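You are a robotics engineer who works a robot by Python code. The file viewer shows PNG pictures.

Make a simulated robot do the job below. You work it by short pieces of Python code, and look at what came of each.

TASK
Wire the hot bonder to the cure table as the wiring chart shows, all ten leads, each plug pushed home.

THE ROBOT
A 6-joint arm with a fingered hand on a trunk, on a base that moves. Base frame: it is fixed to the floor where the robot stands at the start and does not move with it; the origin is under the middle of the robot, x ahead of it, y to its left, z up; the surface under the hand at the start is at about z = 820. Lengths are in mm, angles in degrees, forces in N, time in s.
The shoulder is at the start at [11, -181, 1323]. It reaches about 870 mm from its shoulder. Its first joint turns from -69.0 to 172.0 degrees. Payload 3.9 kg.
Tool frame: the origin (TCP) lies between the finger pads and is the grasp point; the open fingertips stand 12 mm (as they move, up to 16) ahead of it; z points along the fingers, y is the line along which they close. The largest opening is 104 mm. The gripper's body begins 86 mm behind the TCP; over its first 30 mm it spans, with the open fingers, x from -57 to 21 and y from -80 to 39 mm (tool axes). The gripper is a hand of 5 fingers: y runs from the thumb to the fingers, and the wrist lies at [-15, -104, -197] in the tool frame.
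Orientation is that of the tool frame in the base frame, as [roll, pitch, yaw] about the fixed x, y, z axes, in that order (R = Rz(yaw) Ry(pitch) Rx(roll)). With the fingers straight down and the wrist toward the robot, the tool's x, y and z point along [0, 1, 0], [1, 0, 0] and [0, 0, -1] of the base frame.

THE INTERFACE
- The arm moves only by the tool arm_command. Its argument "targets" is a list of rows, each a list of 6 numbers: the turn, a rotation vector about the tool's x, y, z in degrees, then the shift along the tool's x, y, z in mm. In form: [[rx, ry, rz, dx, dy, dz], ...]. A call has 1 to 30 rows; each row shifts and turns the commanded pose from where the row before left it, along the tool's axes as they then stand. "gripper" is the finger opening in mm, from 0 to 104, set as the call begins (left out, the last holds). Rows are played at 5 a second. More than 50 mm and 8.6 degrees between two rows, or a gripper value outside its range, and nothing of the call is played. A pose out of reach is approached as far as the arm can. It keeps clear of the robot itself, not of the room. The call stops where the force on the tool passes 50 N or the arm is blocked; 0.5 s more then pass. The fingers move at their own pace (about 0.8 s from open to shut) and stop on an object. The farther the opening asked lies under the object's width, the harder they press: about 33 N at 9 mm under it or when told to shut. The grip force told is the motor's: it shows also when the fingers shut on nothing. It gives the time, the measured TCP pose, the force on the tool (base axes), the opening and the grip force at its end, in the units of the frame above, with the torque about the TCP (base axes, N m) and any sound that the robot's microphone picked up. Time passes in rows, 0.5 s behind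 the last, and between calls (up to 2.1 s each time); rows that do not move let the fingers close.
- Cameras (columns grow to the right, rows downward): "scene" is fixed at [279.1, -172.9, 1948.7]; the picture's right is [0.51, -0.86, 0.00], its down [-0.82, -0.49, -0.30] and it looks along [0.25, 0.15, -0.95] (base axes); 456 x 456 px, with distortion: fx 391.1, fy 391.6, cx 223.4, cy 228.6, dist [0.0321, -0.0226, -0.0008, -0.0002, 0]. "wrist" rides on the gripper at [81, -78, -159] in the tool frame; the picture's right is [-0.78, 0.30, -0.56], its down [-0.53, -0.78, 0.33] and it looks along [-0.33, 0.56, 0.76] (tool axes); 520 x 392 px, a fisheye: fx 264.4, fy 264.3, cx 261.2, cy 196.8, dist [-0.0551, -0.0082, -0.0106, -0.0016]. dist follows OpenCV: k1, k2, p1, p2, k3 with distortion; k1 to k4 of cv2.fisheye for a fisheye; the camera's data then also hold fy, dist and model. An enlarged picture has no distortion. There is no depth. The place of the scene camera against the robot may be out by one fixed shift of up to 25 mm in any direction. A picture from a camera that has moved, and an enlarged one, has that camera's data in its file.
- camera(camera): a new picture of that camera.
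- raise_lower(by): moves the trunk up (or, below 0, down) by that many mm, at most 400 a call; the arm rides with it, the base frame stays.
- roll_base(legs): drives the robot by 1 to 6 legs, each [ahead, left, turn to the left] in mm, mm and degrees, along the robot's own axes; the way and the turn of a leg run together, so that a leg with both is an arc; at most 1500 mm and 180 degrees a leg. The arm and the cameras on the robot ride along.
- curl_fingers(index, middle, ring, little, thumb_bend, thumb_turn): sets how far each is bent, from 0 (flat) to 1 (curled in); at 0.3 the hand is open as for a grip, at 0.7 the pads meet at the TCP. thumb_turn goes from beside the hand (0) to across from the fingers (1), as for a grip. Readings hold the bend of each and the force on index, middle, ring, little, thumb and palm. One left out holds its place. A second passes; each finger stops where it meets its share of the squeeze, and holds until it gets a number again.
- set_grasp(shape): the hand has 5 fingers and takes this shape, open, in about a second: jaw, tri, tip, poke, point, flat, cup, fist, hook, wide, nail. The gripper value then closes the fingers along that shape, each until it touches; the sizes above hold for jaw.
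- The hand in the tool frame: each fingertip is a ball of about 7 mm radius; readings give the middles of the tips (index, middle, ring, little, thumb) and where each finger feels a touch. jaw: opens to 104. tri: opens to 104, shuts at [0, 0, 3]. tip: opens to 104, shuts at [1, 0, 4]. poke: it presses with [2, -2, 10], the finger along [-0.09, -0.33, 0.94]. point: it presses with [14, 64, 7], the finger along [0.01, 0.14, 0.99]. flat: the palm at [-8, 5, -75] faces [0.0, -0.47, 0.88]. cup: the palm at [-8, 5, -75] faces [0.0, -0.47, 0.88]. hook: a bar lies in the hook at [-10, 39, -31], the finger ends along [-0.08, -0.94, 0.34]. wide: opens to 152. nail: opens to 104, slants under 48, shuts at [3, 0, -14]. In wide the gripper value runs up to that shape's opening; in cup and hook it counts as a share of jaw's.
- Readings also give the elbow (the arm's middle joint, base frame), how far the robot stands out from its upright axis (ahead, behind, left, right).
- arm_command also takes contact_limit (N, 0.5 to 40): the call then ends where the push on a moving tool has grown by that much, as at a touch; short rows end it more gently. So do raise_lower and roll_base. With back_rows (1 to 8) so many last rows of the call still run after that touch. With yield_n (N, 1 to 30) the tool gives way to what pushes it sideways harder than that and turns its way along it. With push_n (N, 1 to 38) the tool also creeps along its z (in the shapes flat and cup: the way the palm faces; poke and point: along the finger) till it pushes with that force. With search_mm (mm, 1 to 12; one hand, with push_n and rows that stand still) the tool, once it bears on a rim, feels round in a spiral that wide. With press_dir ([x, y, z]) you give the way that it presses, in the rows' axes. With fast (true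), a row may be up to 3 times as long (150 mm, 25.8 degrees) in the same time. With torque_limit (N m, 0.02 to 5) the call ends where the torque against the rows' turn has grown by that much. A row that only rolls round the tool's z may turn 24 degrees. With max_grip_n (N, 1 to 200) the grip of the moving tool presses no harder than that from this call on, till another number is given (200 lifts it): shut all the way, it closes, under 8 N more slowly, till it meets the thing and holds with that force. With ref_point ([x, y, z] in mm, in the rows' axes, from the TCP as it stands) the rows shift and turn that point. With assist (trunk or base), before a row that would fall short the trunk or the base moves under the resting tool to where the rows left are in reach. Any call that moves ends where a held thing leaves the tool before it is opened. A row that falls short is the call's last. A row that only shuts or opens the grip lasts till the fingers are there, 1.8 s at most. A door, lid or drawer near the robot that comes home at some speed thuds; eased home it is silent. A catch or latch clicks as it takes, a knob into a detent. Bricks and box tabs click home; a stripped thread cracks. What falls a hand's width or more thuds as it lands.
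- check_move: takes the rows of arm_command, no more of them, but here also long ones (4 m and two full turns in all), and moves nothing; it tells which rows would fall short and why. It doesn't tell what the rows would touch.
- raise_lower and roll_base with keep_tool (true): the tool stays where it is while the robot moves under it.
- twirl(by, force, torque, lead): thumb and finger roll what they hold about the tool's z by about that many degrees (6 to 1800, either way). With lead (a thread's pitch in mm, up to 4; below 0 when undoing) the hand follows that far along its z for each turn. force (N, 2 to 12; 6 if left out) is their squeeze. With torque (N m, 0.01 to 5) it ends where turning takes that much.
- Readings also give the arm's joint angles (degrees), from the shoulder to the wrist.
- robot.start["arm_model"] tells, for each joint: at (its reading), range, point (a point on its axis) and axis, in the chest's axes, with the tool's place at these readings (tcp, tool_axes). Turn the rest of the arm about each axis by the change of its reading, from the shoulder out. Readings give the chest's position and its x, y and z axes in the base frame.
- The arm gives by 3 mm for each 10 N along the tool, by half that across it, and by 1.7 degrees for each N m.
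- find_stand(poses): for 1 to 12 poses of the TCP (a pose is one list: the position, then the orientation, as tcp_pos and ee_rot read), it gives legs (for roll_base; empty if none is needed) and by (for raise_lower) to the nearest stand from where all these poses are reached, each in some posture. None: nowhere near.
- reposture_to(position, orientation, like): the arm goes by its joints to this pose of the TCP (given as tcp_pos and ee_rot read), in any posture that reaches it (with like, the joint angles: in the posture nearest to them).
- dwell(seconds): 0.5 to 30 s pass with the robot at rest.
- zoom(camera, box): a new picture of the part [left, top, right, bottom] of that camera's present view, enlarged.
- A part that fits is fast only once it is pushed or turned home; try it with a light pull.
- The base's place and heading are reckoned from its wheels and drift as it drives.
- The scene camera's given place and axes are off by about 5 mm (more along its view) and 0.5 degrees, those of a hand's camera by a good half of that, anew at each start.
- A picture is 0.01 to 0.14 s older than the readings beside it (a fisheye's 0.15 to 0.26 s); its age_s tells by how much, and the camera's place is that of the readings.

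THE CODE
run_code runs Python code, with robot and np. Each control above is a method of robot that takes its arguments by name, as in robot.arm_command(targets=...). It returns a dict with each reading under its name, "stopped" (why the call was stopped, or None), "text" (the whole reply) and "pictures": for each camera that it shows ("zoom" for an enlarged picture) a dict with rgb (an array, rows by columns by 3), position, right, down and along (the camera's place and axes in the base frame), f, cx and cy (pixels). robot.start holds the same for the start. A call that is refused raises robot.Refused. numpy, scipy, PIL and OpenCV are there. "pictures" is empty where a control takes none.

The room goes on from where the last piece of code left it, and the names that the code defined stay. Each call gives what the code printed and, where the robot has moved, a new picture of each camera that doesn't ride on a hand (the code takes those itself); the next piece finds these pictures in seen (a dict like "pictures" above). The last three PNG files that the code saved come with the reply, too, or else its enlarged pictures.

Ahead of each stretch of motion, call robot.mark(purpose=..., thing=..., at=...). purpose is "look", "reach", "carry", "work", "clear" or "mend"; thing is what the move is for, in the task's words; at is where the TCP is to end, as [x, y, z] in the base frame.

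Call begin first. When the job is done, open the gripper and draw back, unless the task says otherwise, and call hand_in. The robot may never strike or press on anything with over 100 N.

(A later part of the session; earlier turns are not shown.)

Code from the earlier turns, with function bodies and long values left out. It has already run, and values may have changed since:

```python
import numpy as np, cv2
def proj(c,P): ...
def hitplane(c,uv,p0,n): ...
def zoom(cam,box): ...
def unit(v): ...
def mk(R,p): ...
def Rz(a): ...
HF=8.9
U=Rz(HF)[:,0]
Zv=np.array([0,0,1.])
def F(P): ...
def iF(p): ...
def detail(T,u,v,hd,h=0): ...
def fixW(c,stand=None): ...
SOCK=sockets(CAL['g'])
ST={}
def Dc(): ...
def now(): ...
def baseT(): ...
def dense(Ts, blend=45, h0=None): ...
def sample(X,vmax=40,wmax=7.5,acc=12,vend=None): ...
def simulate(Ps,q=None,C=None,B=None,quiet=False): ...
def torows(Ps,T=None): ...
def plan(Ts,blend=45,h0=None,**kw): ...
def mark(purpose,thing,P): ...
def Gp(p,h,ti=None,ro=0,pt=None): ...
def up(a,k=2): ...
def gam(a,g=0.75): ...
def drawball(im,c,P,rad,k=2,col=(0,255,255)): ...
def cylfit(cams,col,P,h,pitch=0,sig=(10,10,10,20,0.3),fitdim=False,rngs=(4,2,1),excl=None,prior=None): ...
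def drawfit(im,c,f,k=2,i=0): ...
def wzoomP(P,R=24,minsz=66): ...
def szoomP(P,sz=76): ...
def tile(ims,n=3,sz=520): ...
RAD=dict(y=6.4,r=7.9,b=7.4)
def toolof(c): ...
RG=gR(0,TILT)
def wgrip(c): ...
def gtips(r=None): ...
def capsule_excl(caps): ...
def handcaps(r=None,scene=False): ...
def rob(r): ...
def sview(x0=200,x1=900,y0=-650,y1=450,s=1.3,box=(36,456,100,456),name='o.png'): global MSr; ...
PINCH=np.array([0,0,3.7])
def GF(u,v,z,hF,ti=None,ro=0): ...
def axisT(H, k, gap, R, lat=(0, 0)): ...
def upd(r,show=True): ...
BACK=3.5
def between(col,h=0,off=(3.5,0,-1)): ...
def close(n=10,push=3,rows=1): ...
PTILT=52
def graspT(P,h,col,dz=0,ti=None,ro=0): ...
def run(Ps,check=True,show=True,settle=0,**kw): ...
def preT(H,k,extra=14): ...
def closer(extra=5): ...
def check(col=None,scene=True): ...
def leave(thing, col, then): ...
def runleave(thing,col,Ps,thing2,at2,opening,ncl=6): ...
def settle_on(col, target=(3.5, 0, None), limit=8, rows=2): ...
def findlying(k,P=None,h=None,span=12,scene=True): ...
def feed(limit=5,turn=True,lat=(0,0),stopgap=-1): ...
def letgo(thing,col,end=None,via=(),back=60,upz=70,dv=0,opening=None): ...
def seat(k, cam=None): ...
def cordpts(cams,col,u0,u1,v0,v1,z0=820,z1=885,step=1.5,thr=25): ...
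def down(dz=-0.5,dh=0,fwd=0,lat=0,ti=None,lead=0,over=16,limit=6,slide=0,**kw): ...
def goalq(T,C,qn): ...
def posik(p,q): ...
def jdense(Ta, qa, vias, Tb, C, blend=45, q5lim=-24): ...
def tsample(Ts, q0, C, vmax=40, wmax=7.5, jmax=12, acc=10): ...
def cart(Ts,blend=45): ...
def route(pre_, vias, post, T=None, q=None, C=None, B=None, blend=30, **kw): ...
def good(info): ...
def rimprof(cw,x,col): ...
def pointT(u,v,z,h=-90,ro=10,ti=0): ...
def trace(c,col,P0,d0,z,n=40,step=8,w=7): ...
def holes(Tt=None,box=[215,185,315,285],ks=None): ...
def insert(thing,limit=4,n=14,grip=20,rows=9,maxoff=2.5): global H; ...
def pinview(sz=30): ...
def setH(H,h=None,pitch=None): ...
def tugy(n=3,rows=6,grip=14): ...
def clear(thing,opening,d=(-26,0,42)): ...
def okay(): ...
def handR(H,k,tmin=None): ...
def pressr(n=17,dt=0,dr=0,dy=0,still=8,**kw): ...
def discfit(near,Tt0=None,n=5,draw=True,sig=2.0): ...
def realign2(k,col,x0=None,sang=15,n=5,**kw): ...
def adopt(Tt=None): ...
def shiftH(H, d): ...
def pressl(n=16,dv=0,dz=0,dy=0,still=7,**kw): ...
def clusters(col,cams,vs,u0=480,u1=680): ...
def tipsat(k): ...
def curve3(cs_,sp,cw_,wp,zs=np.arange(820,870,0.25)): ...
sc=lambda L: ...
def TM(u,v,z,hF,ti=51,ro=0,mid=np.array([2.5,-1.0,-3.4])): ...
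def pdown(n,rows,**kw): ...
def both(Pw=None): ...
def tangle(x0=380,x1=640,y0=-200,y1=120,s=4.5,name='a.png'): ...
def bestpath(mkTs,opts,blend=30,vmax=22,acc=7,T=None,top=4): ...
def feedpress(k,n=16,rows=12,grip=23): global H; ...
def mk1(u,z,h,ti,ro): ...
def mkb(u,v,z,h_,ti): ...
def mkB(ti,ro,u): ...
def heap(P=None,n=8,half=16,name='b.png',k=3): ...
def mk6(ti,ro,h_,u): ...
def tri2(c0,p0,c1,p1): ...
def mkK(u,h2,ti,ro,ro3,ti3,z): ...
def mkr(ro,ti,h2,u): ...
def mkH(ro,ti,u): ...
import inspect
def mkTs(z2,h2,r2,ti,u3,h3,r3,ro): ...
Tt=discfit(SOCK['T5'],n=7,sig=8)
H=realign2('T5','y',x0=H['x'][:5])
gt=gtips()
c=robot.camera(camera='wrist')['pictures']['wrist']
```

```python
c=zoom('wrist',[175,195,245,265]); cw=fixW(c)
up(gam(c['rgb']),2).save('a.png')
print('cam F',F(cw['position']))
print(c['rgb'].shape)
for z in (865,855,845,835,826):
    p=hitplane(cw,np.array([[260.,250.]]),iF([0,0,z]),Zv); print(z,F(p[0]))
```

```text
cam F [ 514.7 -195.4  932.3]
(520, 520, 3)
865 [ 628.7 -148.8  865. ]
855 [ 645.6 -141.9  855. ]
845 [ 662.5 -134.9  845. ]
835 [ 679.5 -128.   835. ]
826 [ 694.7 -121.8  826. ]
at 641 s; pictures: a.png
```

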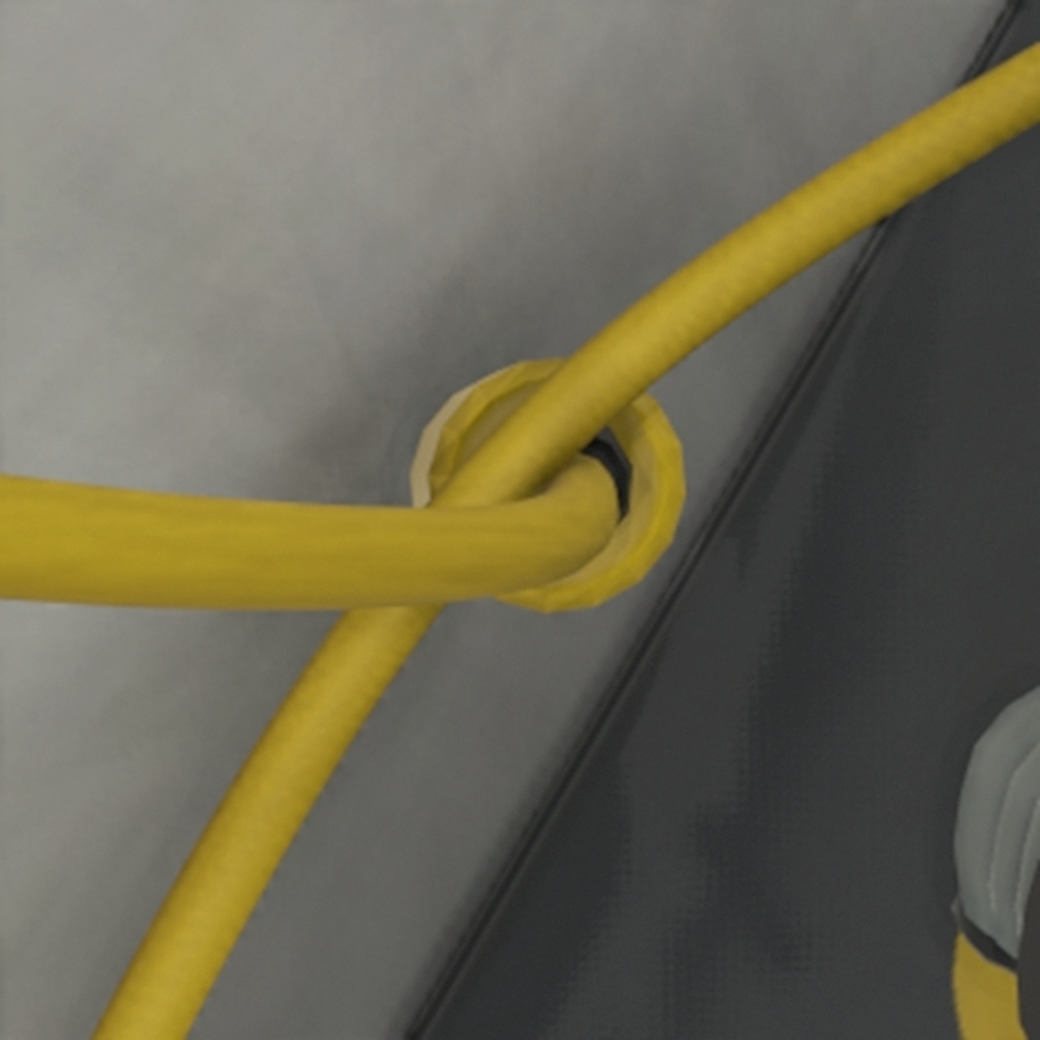

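```python
stn=(-16.2,117.9,30.5)
print('BACK',BACK,'PTILT',PTILT,RAD)
for hh in (10,22):
  for ti in (20,25,30):
    for ro in (0,-8):
        print(hh,ti,ro,detail(GF(672,-131,839,hh,ti,ro),*stn),'| pre',detail(GF(655,-138,880,hh,ti,ro),*stn))
print(handcaps())
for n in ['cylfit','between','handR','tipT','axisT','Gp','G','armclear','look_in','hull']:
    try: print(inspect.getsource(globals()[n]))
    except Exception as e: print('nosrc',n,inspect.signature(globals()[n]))
```

```text
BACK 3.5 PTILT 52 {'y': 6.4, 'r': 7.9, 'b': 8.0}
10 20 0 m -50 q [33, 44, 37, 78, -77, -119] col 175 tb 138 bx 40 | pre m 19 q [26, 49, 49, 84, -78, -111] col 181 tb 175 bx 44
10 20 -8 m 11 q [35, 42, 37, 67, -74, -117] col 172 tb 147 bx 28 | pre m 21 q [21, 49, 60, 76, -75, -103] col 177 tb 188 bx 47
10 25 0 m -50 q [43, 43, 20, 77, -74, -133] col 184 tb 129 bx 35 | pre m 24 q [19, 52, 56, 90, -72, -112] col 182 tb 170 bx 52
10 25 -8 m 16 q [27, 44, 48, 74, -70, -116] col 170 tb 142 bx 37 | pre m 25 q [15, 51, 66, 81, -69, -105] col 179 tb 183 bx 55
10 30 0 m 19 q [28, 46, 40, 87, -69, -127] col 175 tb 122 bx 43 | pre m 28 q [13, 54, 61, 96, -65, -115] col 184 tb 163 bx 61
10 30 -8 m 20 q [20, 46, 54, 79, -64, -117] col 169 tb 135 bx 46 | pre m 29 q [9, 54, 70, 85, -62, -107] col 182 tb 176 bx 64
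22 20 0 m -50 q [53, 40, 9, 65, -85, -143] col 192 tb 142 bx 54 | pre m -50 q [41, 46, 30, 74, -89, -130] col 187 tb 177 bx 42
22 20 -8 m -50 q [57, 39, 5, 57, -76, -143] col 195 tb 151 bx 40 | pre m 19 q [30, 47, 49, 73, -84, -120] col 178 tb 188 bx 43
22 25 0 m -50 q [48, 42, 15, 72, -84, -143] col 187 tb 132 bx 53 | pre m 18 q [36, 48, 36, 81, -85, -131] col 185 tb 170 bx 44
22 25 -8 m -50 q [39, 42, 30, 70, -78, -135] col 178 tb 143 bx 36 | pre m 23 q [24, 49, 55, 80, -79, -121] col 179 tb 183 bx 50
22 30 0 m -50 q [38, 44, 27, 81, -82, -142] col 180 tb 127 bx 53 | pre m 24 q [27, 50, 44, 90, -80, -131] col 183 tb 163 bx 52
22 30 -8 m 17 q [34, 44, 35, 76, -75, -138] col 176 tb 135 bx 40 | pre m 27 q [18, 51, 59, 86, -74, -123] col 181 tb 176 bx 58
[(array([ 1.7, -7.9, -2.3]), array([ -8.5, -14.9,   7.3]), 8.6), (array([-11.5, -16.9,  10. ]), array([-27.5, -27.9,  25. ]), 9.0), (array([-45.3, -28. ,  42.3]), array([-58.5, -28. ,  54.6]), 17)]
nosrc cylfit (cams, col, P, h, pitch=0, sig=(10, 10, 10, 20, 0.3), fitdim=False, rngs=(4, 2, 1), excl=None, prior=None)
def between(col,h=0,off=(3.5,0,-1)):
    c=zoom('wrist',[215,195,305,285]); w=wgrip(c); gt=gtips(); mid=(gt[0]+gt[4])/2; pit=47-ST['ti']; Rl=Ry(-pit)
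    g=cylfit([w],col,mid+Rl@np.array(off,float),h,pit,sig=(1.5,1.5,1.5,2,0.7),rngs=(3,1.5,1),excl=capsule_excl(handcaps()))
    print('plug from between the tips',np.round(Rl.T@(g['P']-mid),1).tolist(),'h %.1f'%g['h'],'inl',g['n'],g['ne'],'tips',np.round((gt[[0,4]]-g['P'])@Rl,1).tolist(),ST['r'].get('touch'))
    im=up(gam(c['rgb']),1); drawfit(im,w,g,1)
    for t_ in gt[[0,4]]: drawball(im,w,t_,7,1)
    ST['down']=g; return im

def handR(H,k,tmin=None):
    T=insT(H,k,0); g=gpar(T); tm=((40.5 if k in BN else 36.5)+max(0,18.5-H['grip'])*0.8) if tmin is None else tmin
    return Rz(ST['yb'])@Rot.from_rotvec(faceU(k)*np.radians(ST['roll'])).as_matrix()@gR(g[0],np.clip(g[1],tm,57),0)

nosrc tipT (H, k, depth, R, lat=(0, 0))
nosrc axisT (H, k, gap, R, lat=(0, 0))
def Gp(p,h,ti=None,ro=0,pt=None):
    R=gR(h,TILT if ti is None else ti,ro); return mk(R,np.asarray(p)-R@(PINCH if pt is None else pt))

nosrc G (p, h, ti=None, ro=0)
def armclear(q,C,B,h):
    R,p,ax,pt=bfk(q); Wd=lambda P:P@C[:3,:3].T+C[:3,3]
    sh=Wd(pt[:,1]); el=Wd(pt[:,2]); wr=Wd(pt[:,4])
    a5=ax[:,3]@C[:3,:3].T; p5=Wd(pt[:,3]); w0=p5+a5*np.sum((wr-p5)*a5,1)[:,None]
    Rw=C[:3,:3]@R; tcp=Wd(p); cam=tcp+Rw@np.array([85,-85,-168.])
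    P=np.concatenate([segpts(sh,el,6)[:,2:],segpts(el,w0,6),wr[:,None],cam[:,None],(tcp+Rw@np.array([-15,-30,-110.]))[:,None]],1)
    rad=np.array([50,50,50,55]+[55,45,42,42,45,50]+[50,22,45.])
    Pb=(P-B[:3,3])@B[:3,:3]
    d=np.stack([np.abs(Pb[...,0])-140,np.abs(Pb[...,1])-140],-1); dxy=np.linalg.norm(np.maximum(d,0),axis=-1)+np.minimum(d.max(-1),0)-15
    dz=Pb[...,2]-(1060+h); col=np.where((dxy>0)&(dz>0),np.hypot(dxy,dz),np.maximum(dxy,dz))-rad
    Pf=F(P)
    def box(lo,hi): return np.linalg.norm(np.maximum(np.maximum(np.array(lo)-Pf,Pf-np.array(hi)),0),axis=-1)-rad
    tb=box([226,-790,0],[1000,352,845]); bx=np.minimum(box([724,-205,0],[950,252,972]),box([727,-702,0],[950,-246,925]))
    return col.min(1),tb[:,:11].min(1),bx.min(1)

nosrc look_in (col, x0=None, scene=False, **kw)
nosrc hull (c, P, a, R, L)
at 641 s; pictures: none, as the robot has not moved
```

```python
T=now(); Tv=GF(655,-138,884,10,29,-8)
Ps,info=plan([mk(T[:3,:3],T[:3,3]+10*Zv-8*U),Tv],blend=10,vmax=20,acc=7); assert good(info),info
mark('mend','dropped yellow plug for T5',Tv[:3,3])
r=run(Ps,settle=1,gripper=24)
Tt=discfit(SOCK['T5'],n=7,sig=3); 
P0=iF([680,-128,834.5])
c=wzoomP(P0,R=45,minsz=90); cwA=fixW(c)
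up(gam(c['rgb']),2).save('a.png')
cs=szoomP(P0,36); up(gam(cs['rgb']),2).save('b.png')
```

```text
sim n=6 err 0.0 dq 9 col 176 tb 138 bx 63 |q5| 36 jm [66, 75, 66, 77, 51, 65] end [11, 54, 69, 85, -64, -107]
t=643.3 stop=None tcpF=[655.0, -137.4, 885.6] g=[10, 29, -8] f=[-0.0, -0.2, -0.2] w=22.1 gf=0.1 ff=[0.0, 0.0] 
discfit [('T6', 72), ('T4', 16)] inl 88 88 x [0.55, -0.07, 1.79, 0.11, -0.0, -0.19] tcp shift [0.95, 1.7, -0.56]
at 643 s; pictures: scene, a.png, b.png
```

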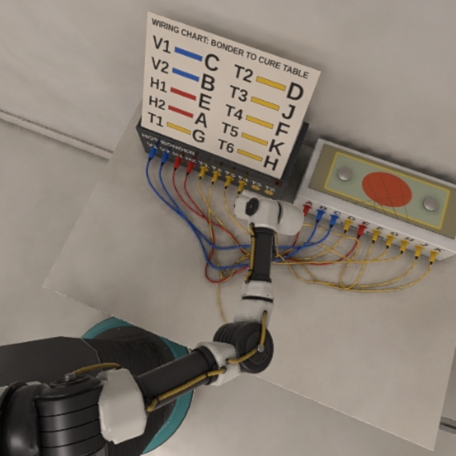

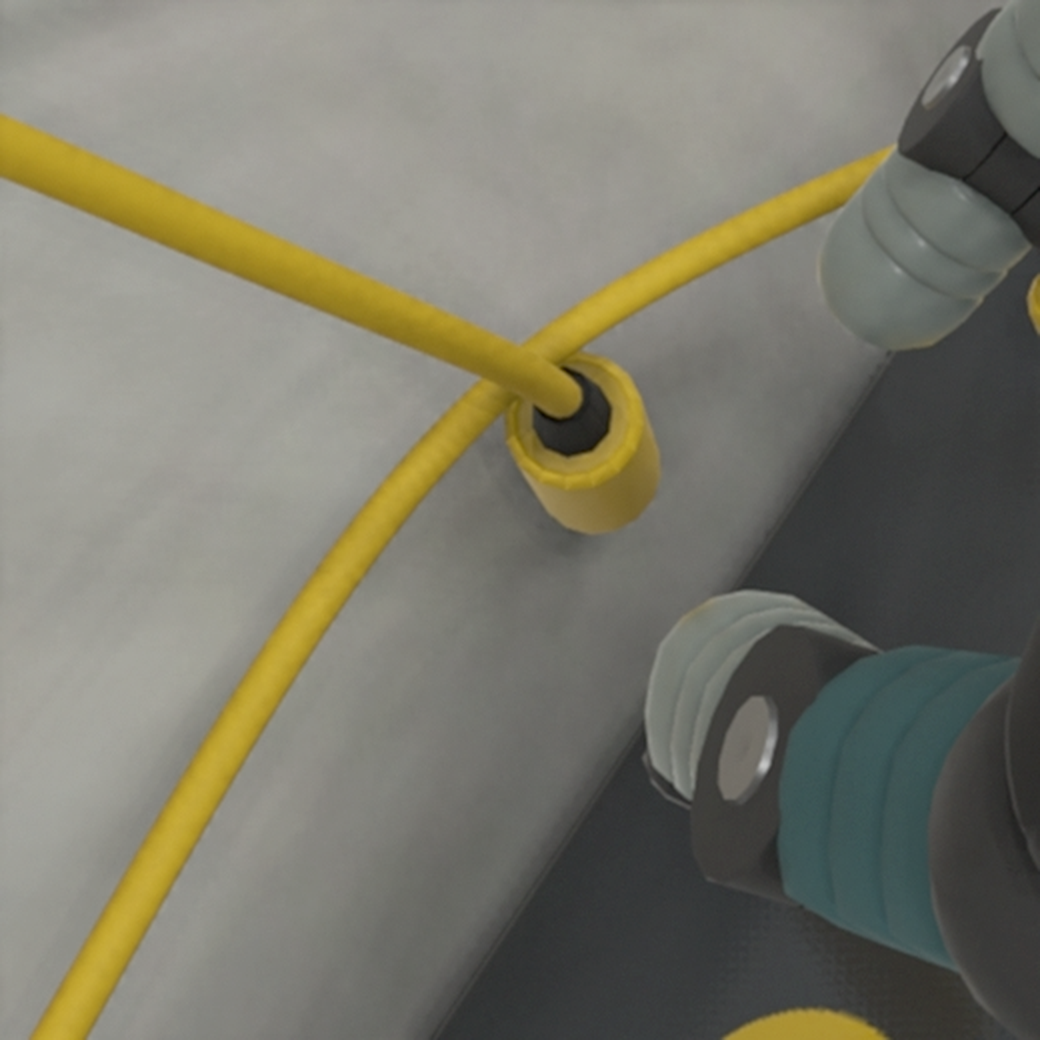

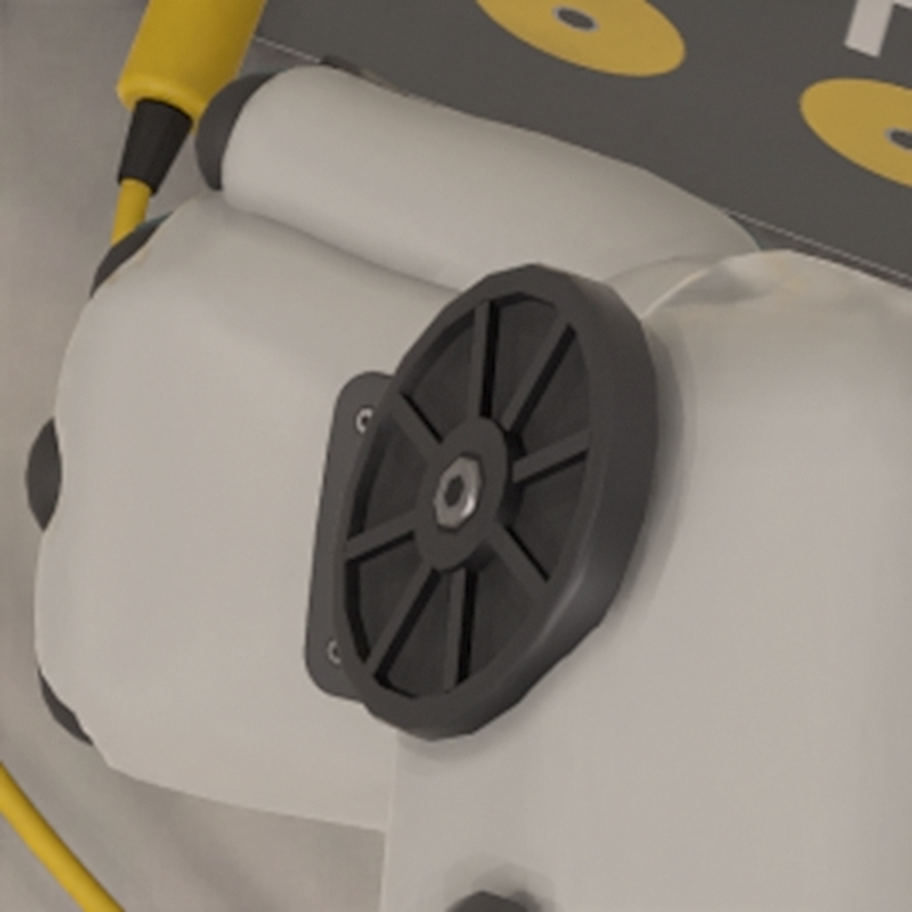

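```python
def ray(c,uv):
    d=c['right']*(uv[0]-c['cx'])/c['f']+c['down']*(uv[1]-c['cy'])/c['f']+c['along']; return np.array(c['position'],float),d/np.linalg.norm(d)
def tri2(obs):
    A=np.zeros((3,3)); b=np.zeros(3)
    for c,uv in obs:
        o,d=ray(c,uv); Mx=np.eye(3)-np.outer(d,d); A+=Mx; b+=Mx@o
    p=np.linalg.solve(A,b); return p,[np.linalg.norm(np.cross(ray(c,uv)[1],p-ray(c,uv)[0])) for c,uv in obs]
pr,e=tri2([(cw,(555/2,485/2)),(cwA,(574/2,422/2))]); print('rear',F(pr),e)
pf,e=tri2([(cw,(535/2,485/2)),(cwA,(597/2,472/2))]); print('front',F(pf),e,np.linalg.norm(pf-pr))
pb,e=tri2([(cw,(580/2,495/2)),(cwA,(562/2,395/2))]); print('boot end',F(pb),e)
a=unit(pf-pr); hh=np.degrees(np.arctan2(a[1],a[0])); pit=np.degrees(np.arcsin(a[2])); print(hh-HF,pit)
f=cylfit([cw,cwA],'y',(pr+pf)/2,hh,pit,sig=(4,4,4,8,8),rngs=(1.5,1))
print(F(f['P']),f['h']-HF,f['pitch'],f['n'],f['ne'],f['sd'])
im=up(gam(cwA['rgb']),2); drawfit(im,cwA,f,2); im1=up(gam(cw['rgb']),2); 
try: drawfit(im1,cw,f,2)
except Exception as ex: print(ex)
tile([im1,im],2,800).save('a.png')
# T4 cord: epipolar match
L1=np.array([(1035,85),(900,170),(760,262),(640,360),(540,440),(470,505),(380,630),(300,745),(220,880),(145,1035)])/2
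L2=np.array([(880,165),(780,210),(680,265),(580,325),(500,390),(420,470),(340,575),(260,695),(180,830),(60,1035)])/2
from scipy.interpolate import interp1d
t=np.linspace(0,9,400); L2d=interp1d(np.arange(10),L2,axis=0,kind='cubic')(t)
for q in L1:
    best=min(((tri2([(cw,q),(cwA,q2)]),i) for i,q2 in enumerate(L2d)),key=lambda x:x[0][1][0]); print(F(best[0][0]),round(best[0][1][0],2),best[1])
```

```text
rear [ 672.4 -129.6  840.4] [np.float64(0.1892288970799645), np.float64(0.18922889708005597)]
front [ 691.5 -122.4  828.1] [np.float64(0.4832327729008978), np.float64(0.48323277290087147)] 23.808418792843636
boot end [ 661.7 -134.1  848.2] [np.float64(0.13306073855723652), np.float64(0.13306073855702114)]
20.90242675641732 -31.213246215627617
[ 681.1 -126.3  834.5] 20.195045112644458 -32.15619330426145 170 191 [0.2 0.2 0.2 0.2 0.2 0.  0.1]
[ 664.1 -102.8  857.6] 0.04 21
[ 661.7 -111.5  854.5] 0.01 58
[ 660.1 -119.8  851.1] 0.0 94
[ 657.5 -128.1  849.6] 0.05 126
[ 657.3 -133.8  847.3] 0.05 155
[ 657.6 -138.   845.7] 0.03 178
[ 656.  -145.9  846.1] 0.03 210
[ 655.9 -152.2  845.8] 0.01 236
[ 656.3 -159.   845.8] 0.05 263
[ 655.6 -166.3  847.2] 0.03 289
at 643 s; pictures: a.png
```

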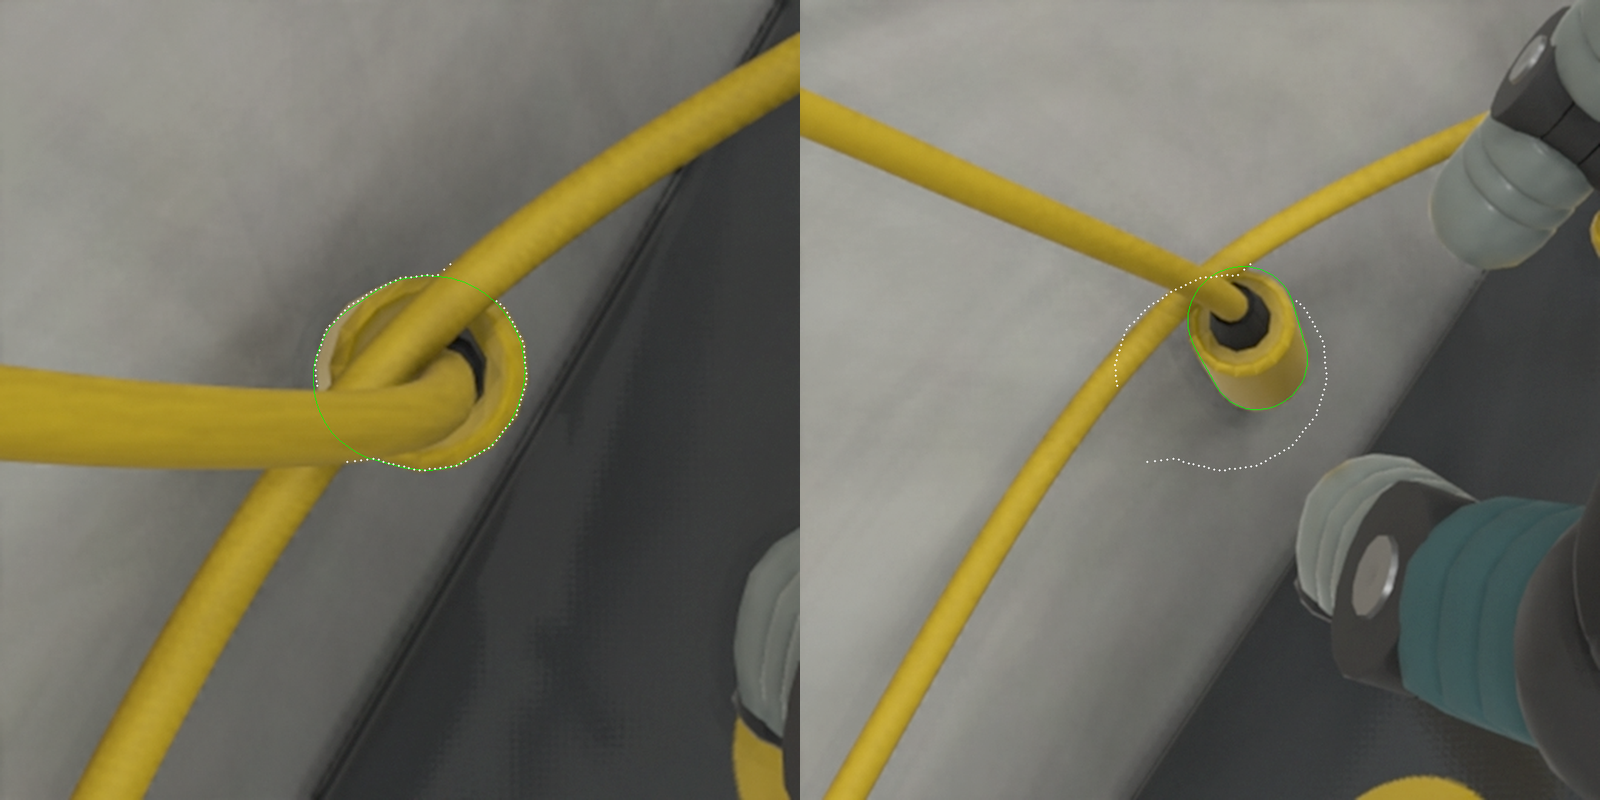

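```python
print('PINCH',PINCH)
a=Rz(f['h'])@np.array([np.cos(np.radians(f['pitch'])),0,np.sin(np.radians(f['pitch']))]); Pc=f['P']; fDrop=f
Pw=Pc-3.0*a
bs=F(baseT()[:3,3]); Bh=np.degrees(np.arctan2(baseT()[1,0],baseT()[0,0]))-HF; stn=(bs[0],bs[1],Bh); print(stn)
for hh in (8,12,16,20):
  for ti in (20,23,26):
    for ro in (-4,-8,-14):
        Tg=Gp(Pw,hh+HF,ti,ro); Gm=Tg@mk(RG.T,np.zeros(3)); ag=Gm[:3,:3].T@a
        print(hh,ti,ro,'relyaw %.0f relpitch %.0f'%(np.degrees(np.arctan2(ag[1],ag[0])),np.degrees(np.arcsin(ag[2]))),detail(Tg,*stn))
```

```text
PINCH [0.  0.  3.7]
(np.float64(-18.02610548399675), np.float64(126.31938178713216), np.float64(30.49601220094783))
8 20 -4 relyaw 12 relpitch -5 m -50 q [42, 42, 25, 69, -75, -123] col 181 tb 143 bx 29
8 20 -8 relyaw 15 relpitch -4 m 9 q [41, 41, 29, 65, -73, -120] col 177 tb 148 bx 23
8 20 -14 relyaw 18 relpitch -3 m 10 q [33, 41, 43, 60, -72, -110] col 165 tb 155 bx 25
8 23 -4 relyaw 13 relpitch -8 m 6 q [42, 42, 24, 71, -72, -126] col 182 tb 139 bx 28
8 23 -8 relyaw 15 relpitch -7 m 12 q [33, 43, 40, 70, -71, -117] col 172 tb 145 bx 29
8 23 -14 relyaw 18 relpitch -5 m 13 q [28, 42, 49, 63, -69, -110] col 164 tb 152 bx 30
8 26 -4 relyaw 13 relpitch -11 m 14 q [32, 44, 38, 77, -70, -122] col 175 tb 135 bx 33
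8 26 -8 relyaw 15 relpitch -10 m 15 q [27, 44, 46, 74, -68, -116] col 170 tb 141 bx 34
8 26 -14 relyaw 18 relpitch -8 m 15 q [24, 43, 54, 66, -66, -110] col 164 tb 148 bx 36
12 20 -4 relyaw 9 relpitch -5 m -50 q [54, 41, 7, 63, -74, -136] col 194 tb 146 bx 35
12 20 -8 relyaw 11 relpitch -4 m -50 q [40, 41, 31, 66, -75, -122] col 176 tb 149 bx 27
12 20 -14 relyaw 14 relpitch -3 m 10 q [36, 40, 39, 60, -74, -117] col 168 tb 155 bx 24
12 23 -4 relyaw 9 relpitch -8 m -50 q [42, 42, 25, 71, -76, -129] col 181 tb 140 bx 33
12 23 -8 relyaw 11 relpitch -7 m 11 q [39, 42, 31, 68, -73, -125] col 177 tb 145 bx 27
12 23 -14 relyaw 14 relpitch -6 m 12 q [30, 42, 45, 64, -71, -116] col 166 tb 152 bx 30
12 26 -4 relyaw 9 relpitch -11 m -50 q [40, 43, 26, 74, -73, -131] col 181 tb 135 bx 33
12 26 -8 relyaw 11 relpitch -10 m 14 q [32, 43, 40, 73, -71, -123] col 173 tb 141 bx 33
12 26 -14 relyaw 14 relpitch -9 m 15 q [26, 43, 50, 67, -69, -116] col 165 tb 148 bx 35
16 20 -4 relyaw 6 relpitch -5 m -50 q [52, 40, 12, 64, -79, -136] col 190 tb 145 bx 41
16 20 -8 relyaw 8 relpitch -5 m -50 q [36, 42, 37, 67, -78, -123] col 172 tb 151 bx 35
16 20 -14 relyaw 11 relpitch -4 m 9 q [40, 40, 32, 59, -75, -124] col 172 tb 155 bx 24
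16 23 -4 relyaw 6 relpitch -8 m -50 q [56, 41, 3, 64, -75, -143] col 197 tb 143 bx 44
16 23 -8 relyaw 8 relpitch -7 m -50 q [39, 42, 31, 68, -76, -128] col 177 tb 146 bx 32
16 23 -14 relyaw 11 relpitch -7 m 12 q [34, 41, 41, 63, -73, -122] col 168 tb 152 bx 29
16 26 -4 relyaw 6 relpitch -11 m -50 q [41, 43, 25, 74, -77, -135] col 181 tb 137 bx 38
16 26 -8 relyaw 8 relpitch -10 m 11 q [39, 42, 29, 70, -74, -132] col 178 tb 141 bx 31
16 26 -14 relyaw 11 relpitch -10 m 15 q [29, 42, 46, 67, -71, -122] col 167 tb 148 bx 35
20 20 -4 relyaw 2 relpitch -5 m -50 q [55, 40, 8, 61, -81, -142] col 193 tb 148 bx 47
20 20 -8 relyaw 4 relpitch -5 m -50 q [50, 40, 17, 61, -80, -137] col 186 tb 149 bx 37
20 20 -14 relyaw 8 relpitch -4 m -50 q [52, 39, 14, 54, -74, -136] col 187 tb 155 bx 25
20 23 -4 relyaw 2 relpitch -8 m -50 q [51, 41, 12, 66, -80, -142] col 190 tb 142 bx 46
20 23 -8 relyaw 4 relpitch -8 m -50 q [43, 41, 26, 66, -79, -134] col 180 tb 147 bx 36
20 23 -14 relyaw 8 relpitch -7 m 12 q [38, 41, 34, 62, -75, -129] col 172 tb 152 bx 28
20 26 -4 relyaw 2 relpitch -11 m -50 q [47, 42, 17, 71, -80, -142] col 186 tb 136 bx 44
20 26 -8 relyaw 4 relpitch -11 m -50 q [37, 43, 33, 71, -77, -134] col 177 tb 143 bx 37
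20 26 -14 relyaw 8 relpitch -10 m 14 q [33, 42, 41, 67, -74, -128] col 170 tb 148 bx 34
at 643 s; pictures: none, as the robot has not moved
```

```python
Pw=Pc-2.5*a
Tg=Gp(Pw,19+HF,24,-10); Tg=mk(Tg[:3,:3],Tg[:3,3]+0.3*Tg[:3,2])
print(detail(Tg,*stn))
Tt=Dc()@toolof(c) if False else now()
W_=[mk(Tg[:3,:3],Tg[:3,3]+30*Zv+4*U),mk(Tg[:3,:3],Tg[:3,3]+14*Zv+4*U),Tg]
Ps=sample(dense([Tt]+W_,blend=8),vmax=12,acc=6); info=simulate(Ps,quiet=True); print(len(Ps),info['err'],info['dq'],info['bx'])
rows=torows(Ps,Tt); print(robot.check_move(targets=rows)['text'])
```

```text
m -50 q [44, 41, 24, 65, -75, -135] col 181 tb 146 bx 30
7 2.694820885515267 10.732072575274508 23.19560128342748
every row is in reach
fingertips at the last pose, as now bent (base frame): [[692.0, -31.0, 831.0], [686.0, -49.0, 885.0], [697.0, -44.0, 899.0], [703.0, -40.0, 910.0], [708.0, -65.0, 839.0]]
at 643 s; pictures: scene
```

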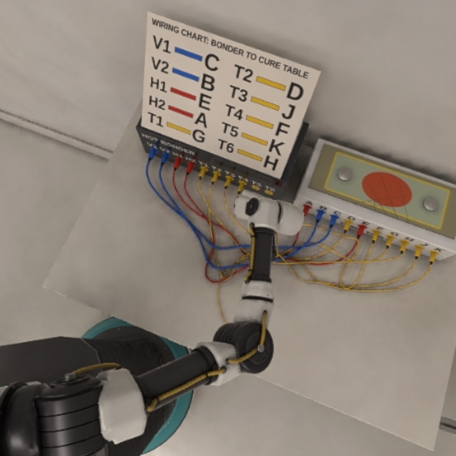

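```python
Tg=Gp(Pw,17+HF,25,-12); Tg=mk(Tg[:3,:3],Tg[:3,3]+0.3*Tg[:3,2])
print(detail(Tg,*stn))
W_=[mk(Tg[:3,:3],Tg[:3,3]+30*Zv+3*U),mk(Tg[:3,:3],Tg[:3,3]+14*Zv+4*U),Tg]
Ps=sample(dense([Tt]+W_,blend=8),vmax=10,acc=5); info=simulate(Ps,quiet=True); print(len(Ps),info['err'],info['dq'],info['bx'])
assert info['err']<1
mark('mend','dropped yellow plug for T5',Tg[:3,3])
r=upd(robot.arm_command(targets=torows(Ps,Tt)+[[0]*6],contact_limit=5,gripper=21))
def tween(Pw_,a_):
    Tn=now(); Gm=Tn@mk(RG.T,np.zeros(3)); Pg=(np.linalg.inv(Gm)@np.r_[Pw_,1])[:3]; ag=Gm[:3,:3].T@a_
    c=zoom('wrist',[215,195,305,285]); w=wgrip(c); gt=gtips(); mid=(gt[0]+gt[4])/2
    g=cylfit([w],'y',Pg,np.degrees(np.arctan2(ag[1],ag[0])),np.degrees(np.arcsin(ag[2])),sig=(1.5,2,2,5,5),rngs=(3,1.5,1),excl=capsule_excl(handcaps()))
    ax=Rz(g['h'])@np.array([np.cos(np.radians(g['pitch'])),0,np.sin(np.radians(g['pitch']))]); d=mid-g['P']; 
    print('expected',Pg.round(1),'fit',g['P'].round(1),'h %.1f pitch %.1f'%(g['h'],g['pitch']),g['n'],g['ne'],'mid along %.1f'%(d@ax),'mid off axis',(d-ax*(d@ax)).round(1),ST['r'].get('touch'))
    im=up(gam(c['rgb']),2); drawfit(im,w,g,2)
    for t_ in gt[[0,4]]: drawball(im,w,t_,7,2)
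    im.save('a.png'); return g
g=tween(Pc,a)
```

```text
m 13 q [35, 42, 38, 67, -73, -127] col 171 tb 147 bx 31
8 0.026826336734814864 6.513334770855181 27.195026263225486
t=646.4 stop=None tcpF=[679.8, -125.9, 839.1] g=[17, 25, -12] f=[0.8, -0.1, 2.3] w=22.5 gf=0.1 ff=[0.0, 0.1] 
Traceback (most recent call last):
  File "code346", line 17, in <module>
    g=tween(Pc,a)
  File "code346", line 11, in tween
    g=cylfit([w],'y',Pg,np.degrees(np.arctan2(ag[1],ag[0])),np.degrees(np.arcsin(ag[2])),sig=(1.5,2,2,5,5),rngs=(3,1.5,1),excl=capsule_excl(handcaps()))
ValueError: shape mismatch: objects cannot be broadcast to a single shape.  Mismatch is between arg 0 with shape (12,) and arg 1 with shape (2,).
at 647 s; pictures: scene, 2852_zoom.png
```

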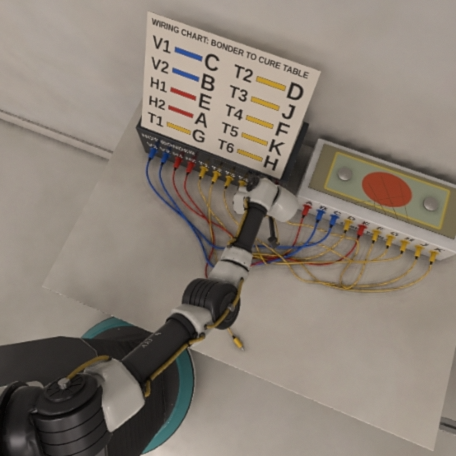

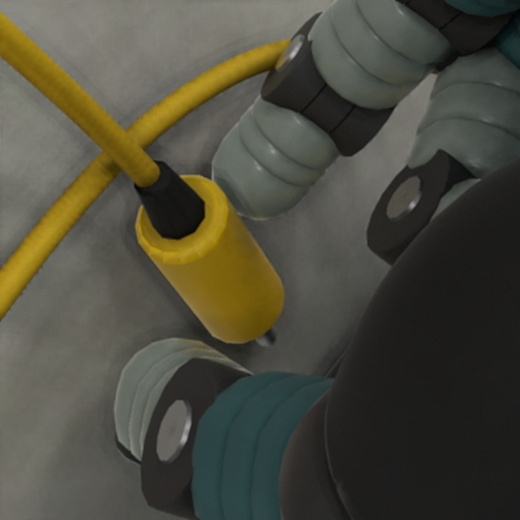

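```python
import types,dis
def uses(co,name): return name in co.co_names or any(isinstance(x,types.CodeType) and uses(x,name) for x in co.co_consts)
for nm in ('ray','tri2','tween'):
    us=[k for k,v in list(globals().items()) if isinstance(v,types.FunctionType) and v.__globals__ is globals() and uses(v.__code__,nm)]
    print(nm,us)
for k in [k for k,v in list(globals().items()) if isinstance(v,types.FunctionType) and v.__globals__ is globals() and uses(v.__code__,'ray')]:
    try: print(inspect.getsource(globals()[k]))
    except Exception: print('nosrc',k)
def showdis(co):
    ins=list(dis.get_instructions(co))
    for i,x in enumerate(ins):
        if x.argval=='ray': print(co.co_name,[ (y.opname[:10],y.argval) for y in ins[i:i+12]])
    for x in co.co_consts:
        if isinstance(x,types.CodeType): showdis(x)
for k in [k for k,v in list(globals().items()) if isinstance(v,types.FunctionType) and v.__globals__ is globals() and uses(v.__code__,'ray')]:
    showdis(globals()[k].__code__)
```

```text
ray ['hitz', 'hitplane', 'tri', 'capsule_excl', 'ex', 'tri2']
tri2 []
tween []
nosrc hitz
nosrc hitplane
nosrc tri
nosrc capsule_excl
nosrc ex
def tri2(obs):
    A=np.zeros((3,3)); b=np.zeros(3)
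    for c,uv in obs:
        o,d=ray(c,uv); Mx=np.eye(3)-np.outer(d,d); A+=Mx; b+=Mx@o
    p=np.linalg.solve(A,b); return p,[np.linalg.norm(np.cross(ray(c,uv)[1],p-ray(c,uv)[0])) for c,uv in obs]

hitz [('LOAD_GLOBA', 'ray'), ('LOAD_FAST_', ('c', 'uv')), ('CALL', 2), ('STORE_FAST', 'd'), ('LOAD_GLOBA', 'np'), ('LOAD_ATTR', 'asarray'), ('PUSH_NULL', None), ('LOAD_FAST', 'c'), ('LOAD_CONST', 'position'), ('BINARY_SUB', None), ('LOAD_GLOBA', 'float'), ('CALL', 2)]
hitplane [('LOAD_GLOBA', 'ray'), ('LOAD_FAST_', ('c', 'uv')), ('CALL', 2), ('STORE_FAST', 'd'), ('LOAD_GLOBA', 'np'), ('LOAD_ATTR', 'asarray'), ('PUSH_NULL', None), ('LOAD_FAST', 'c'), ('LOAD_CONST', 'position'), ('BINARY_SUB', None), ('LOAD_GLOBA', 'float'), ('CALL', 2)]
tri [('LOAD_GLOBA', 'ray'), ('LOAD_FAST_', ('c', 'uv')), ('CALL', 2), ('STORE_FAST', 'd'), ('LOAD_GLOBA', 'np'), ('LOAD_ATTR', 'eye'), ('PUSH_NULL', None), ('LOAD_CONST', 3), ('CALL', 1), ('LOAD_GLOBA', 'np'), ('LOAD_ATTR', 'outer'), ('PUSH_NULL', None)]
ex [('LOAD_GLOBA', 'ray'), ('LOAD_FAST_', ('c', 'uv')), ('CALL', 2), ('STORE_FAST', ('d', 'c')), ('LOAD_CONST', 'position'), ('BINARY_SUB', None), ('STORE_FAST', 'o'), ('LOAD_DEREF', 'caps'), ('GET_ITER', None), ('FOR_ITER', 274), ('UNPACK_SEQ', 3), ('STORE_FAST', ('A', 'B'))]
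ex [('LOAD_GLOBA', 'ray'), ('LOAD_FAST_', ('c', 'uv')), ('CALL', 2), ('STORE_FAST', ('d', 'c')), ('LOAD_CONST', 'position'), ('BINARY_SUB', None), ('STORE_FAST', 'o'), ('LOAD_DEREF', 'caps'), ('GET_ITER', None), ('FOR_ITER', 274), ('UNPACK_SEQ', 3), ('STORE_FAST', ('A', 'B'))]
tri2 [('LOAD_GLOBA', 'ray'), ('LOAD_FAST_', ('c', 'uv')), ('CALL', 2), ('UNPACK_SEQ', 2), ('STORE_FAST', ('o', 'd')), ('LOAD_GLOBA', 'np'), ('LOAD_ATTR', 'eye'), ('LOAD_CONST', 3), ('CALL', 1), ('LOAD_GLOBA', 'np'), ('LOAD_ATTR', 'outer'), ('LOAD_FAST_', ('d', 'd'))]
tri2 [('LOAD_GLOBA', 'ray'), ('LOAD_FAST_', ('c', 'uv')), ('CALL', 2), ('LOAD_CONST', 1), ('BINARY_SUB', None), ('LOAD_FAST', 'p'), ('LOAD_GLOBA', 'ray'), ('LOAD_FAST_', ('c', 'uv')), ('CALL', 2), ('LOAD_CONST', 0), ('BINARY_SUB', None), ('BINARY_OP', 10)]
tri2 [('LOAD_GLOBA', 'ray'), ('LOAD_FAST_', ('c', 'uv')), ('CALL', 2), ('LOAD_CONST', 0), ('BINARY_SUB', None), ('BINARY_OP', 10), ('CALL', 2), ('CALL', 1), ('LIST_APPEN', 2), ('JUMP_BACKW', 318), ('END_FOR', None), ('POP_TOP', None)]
at 647 s; pictures: none, as the robot has not moved
```

```python
import cv2
def ray(c,uv):
    uv=np.asarray(uv,float); one=uv.ndim==1; q=uv.reshape(-1,2)
    fx=c['f']; fy=c.get('fy',fx); K=np.array([[fx,0,c['cx']],[0,fy,c['cy']],[0,0,1.]])
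    if c.get('dist') is not None and np.any(c['dist']):
        D=np.array(c['dist'],float)
        if 'fish' in str(c.get('model','')): xy=cv2.fisheye.undistortPoints(q.reshape(-1,1,2).copy(),K,D[:4]).reshape(-1,2)
        else: xy=cv2.undistortPoints(q.reshape(-1,1,2).copy(),K,D).reshape(-1,2)
    else: xy=(q-[c['cx'],c['cy']])/[fx,fy]
    d=xy[:,:1]*np.asarray(c['right'])+xy[:,1:]*np.asarray(c['down'])+np.asarray(c['along']); d/=np.linalg.norm(d,axis=1,keepdims=True)
    return d[0] if one else d
def tri2(obs):
    A=np.zeros((3,3)); b=np.zeros(3)
    for c,uv in obs:
        d=ray(c,uv); Mx=np.eye(3)-np.outer(d,d); A+=Mx; b+=Mx@c['position']
    p=np.linalg.solve(A,b); return p,[np.linalg.norm(np.cross(ray(c,uv),p-c['position'])) for c,uv in obs]
for cc in (cw,robot.camera(camera='scene')['pictures']['scene'],robot.camera(camera='wrist')['pictures']['wrist']):
    uv=np.array([[100.,120],[300,280],[200,350]]); print(cc.get('model'),np.abs(proj(cc,np.asarray(cc['position'])+200*ray(cc,uv))-uv).max())
mine={'a','f','t','g','e','c','cs','im','im1','pr','pf','pb','hh','pit','q','best','Pc','Pw','P0','Tv','Tg','rows','W_','bs','Bh','stn','M','st','out','opts','names','n','k','us','Ts','Te','Tp','Tq','L1','L2','i','s','o','ro','ti','P5','P6','h5','h6','cw','uv','cc','nm','gt','info','Ps','T','Tt','r','z','p','uses','showdis','tween','mkTs'}
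def gl(co):
    s={x.argval for x in dis.get_instructions(co) if x.opname=='LOAD_GLOBAL'}
    for x in co.co_consts:
        if isinstance(x,types.CodeType): s|=gl(x)
    return s
for k_,v_ in list(globals().items()):
    if isinstance(v_,types.FunctionType) and v_.__globals__ is globals():
        s_=gl(v_.__code__)&mine
        if s_: print(k_,s_)
g=tween(Pc,a)
```

```text
None 1.1937117960769683e-12
radial 0.018796298619093932
fisheye 0.011157179336350964
mkTs {'T'}
mk1 {'T'}
mkb {'T'}
mkB {'Tp'}
mk6 {'T'}
mkK {'Tp'}
mkr {'T'}
mkH {'Tp'}
uses {'uses'}
showdis {'showdis'}
expected [ 2.7  0.2 -3.9] fit [ 3.7  1.7 -4.6] h 5.4 pitch 7.7 106 108 mid along -1.4 mid off axis [-0.2 -2.9  3.3] None
at 647 s; pictures: a.png
```

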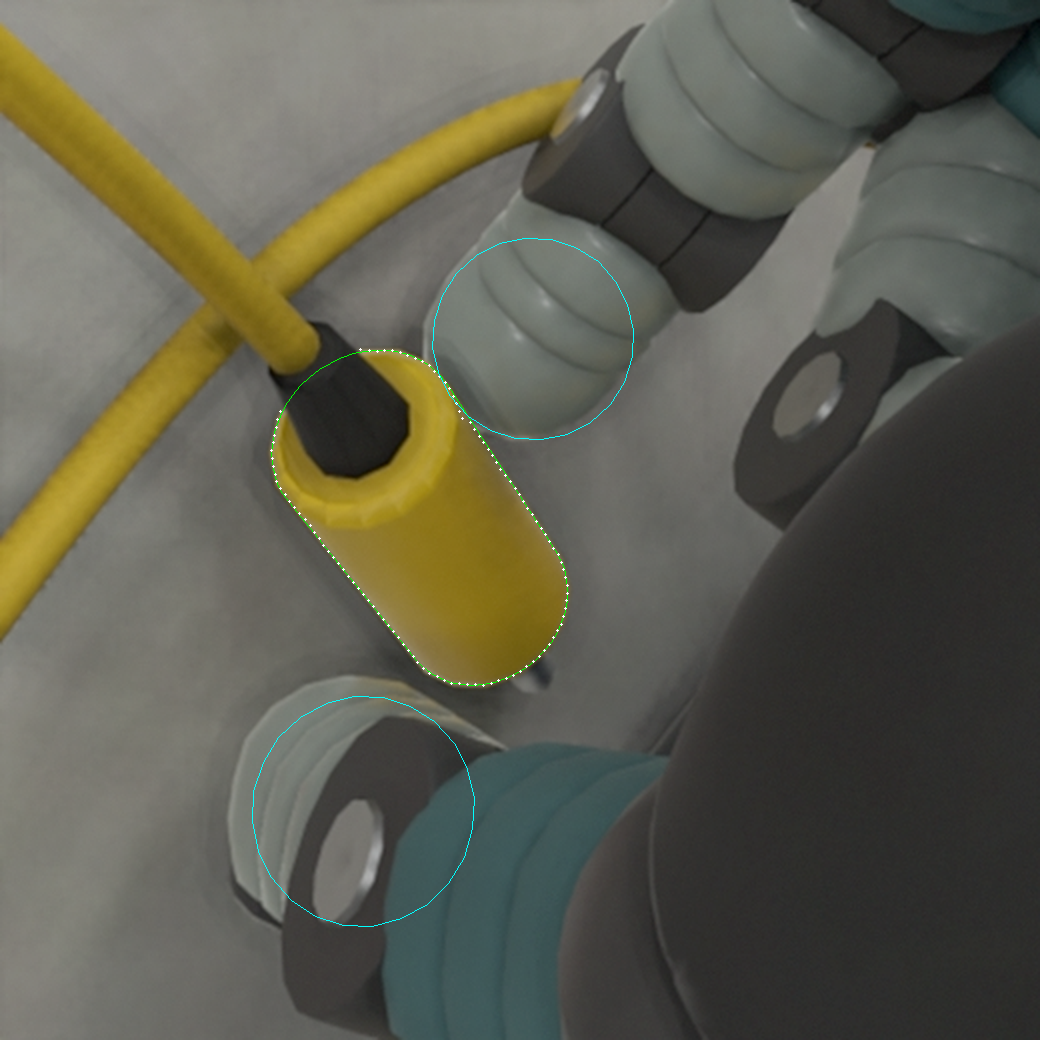

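```python
print(ST['r']['text'])
Tn=now(); Gm=Tn@mk(RG.T,np.zeros(3))
Pn=(Gm@np.r_[g['P'],1])[:3]; an=Gm[:3,:3]@Rz(g['h'])@np.array([np.cos(np.radians(g['pitch'])),0,np.sin(np.radians(g['pitch']))])
print(F(Pn),np.degrees(np.arctan2(an[1],an[0]))-HF,np.degrees(np.arcsin(an[2])))
c=zoom('wrist',[215,195,305,285]); cwB=fixW(c)
fB=cylfit([cwB],'y',Pn,np.degrees(np.arctan2(an[1],an[0])),np.degrees(np.arcsin(an[2])),sig=(8,8,8,15,15),rngs=(1.5,1))
print(F(fB['P']),fB['h']-HF,fB['pitch'],fB['n'],fB['ne'],fB['sd'])
for t_ in ST['r']['fingertips']: print(F((Tn@np.r_[t_,1])[:3]))
c=robot.camera(camera='wrist')['pictures']['wrist']; up(gam(c['rgb']),2).save('a.png')
cs=szoomP(iF([685,-105,860]),40); up(gam(cs['rgb']),2).save('b.png')
```

```text
t: 646.4
tcp_pos: [700.8, -45.5, 839.1]
ee_rot: [-167.1, 24.7, -150.3]
wrist_force: [0.8, 0.0, 2.3]
moment: [0.07, 0.03, -0.08]
width: 22.5
gripper_force: 0.1
shape: tip
bend: [0.63, 0.93, 0.95, 0.96, 0.62, 1.0]
finger forces: [0.0, 0.1, 0.0, 0.0, 0.1, 0.1]
fingertips: [[-0.2, 16.3, 2.3], [-7.9, -4.5, -47.7], [-25.1, -6.6, -55.1], [-36.5, -8.2, -62.0], [-0.5, -18.9, 2.9]]
joint angles: [31.9, 42.5, 0.0, 43.3, 67.9, -73.2, -123.2]
elbow: [356.4, -107.0, 1130.5]
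joints allow a turn about the tool's z of: [70.0, -10.0]
trunk travel left (down, up): [-425.0, 32.0]
robot x, y, heading: [-24.2, 112.2, 38.1]
stands out: [513.0, 311.0, 294.0, 672.0]
chest position: [-41.6, 90.7, 1322.8]
chest axes: [[0.7874, 0.6164, -0.0042], [-0.6164, 0.7874, 0.0038], [0.0057, -0.0004, 1.0]]
stops so far: 1
[ 681.3 -124.9  833.2] 19.138302317376365 -14.787962261960834
[ 683.3 -124.6  831.6] 18.69659457939901 -13.90845549678793 107 108 [1.1 1.1 1.3 0.4 0.7 0.1 0.1]
[ 676.5 -110.7  833.8]
[ 665.7 -124.9  885.6]
[ 677.4 -120.6  899.7]
[ 684.2 -117.8  910.9]
[ 686.9 -143.7  840.6]
at 647 s; pictures: a.png, b.png
```

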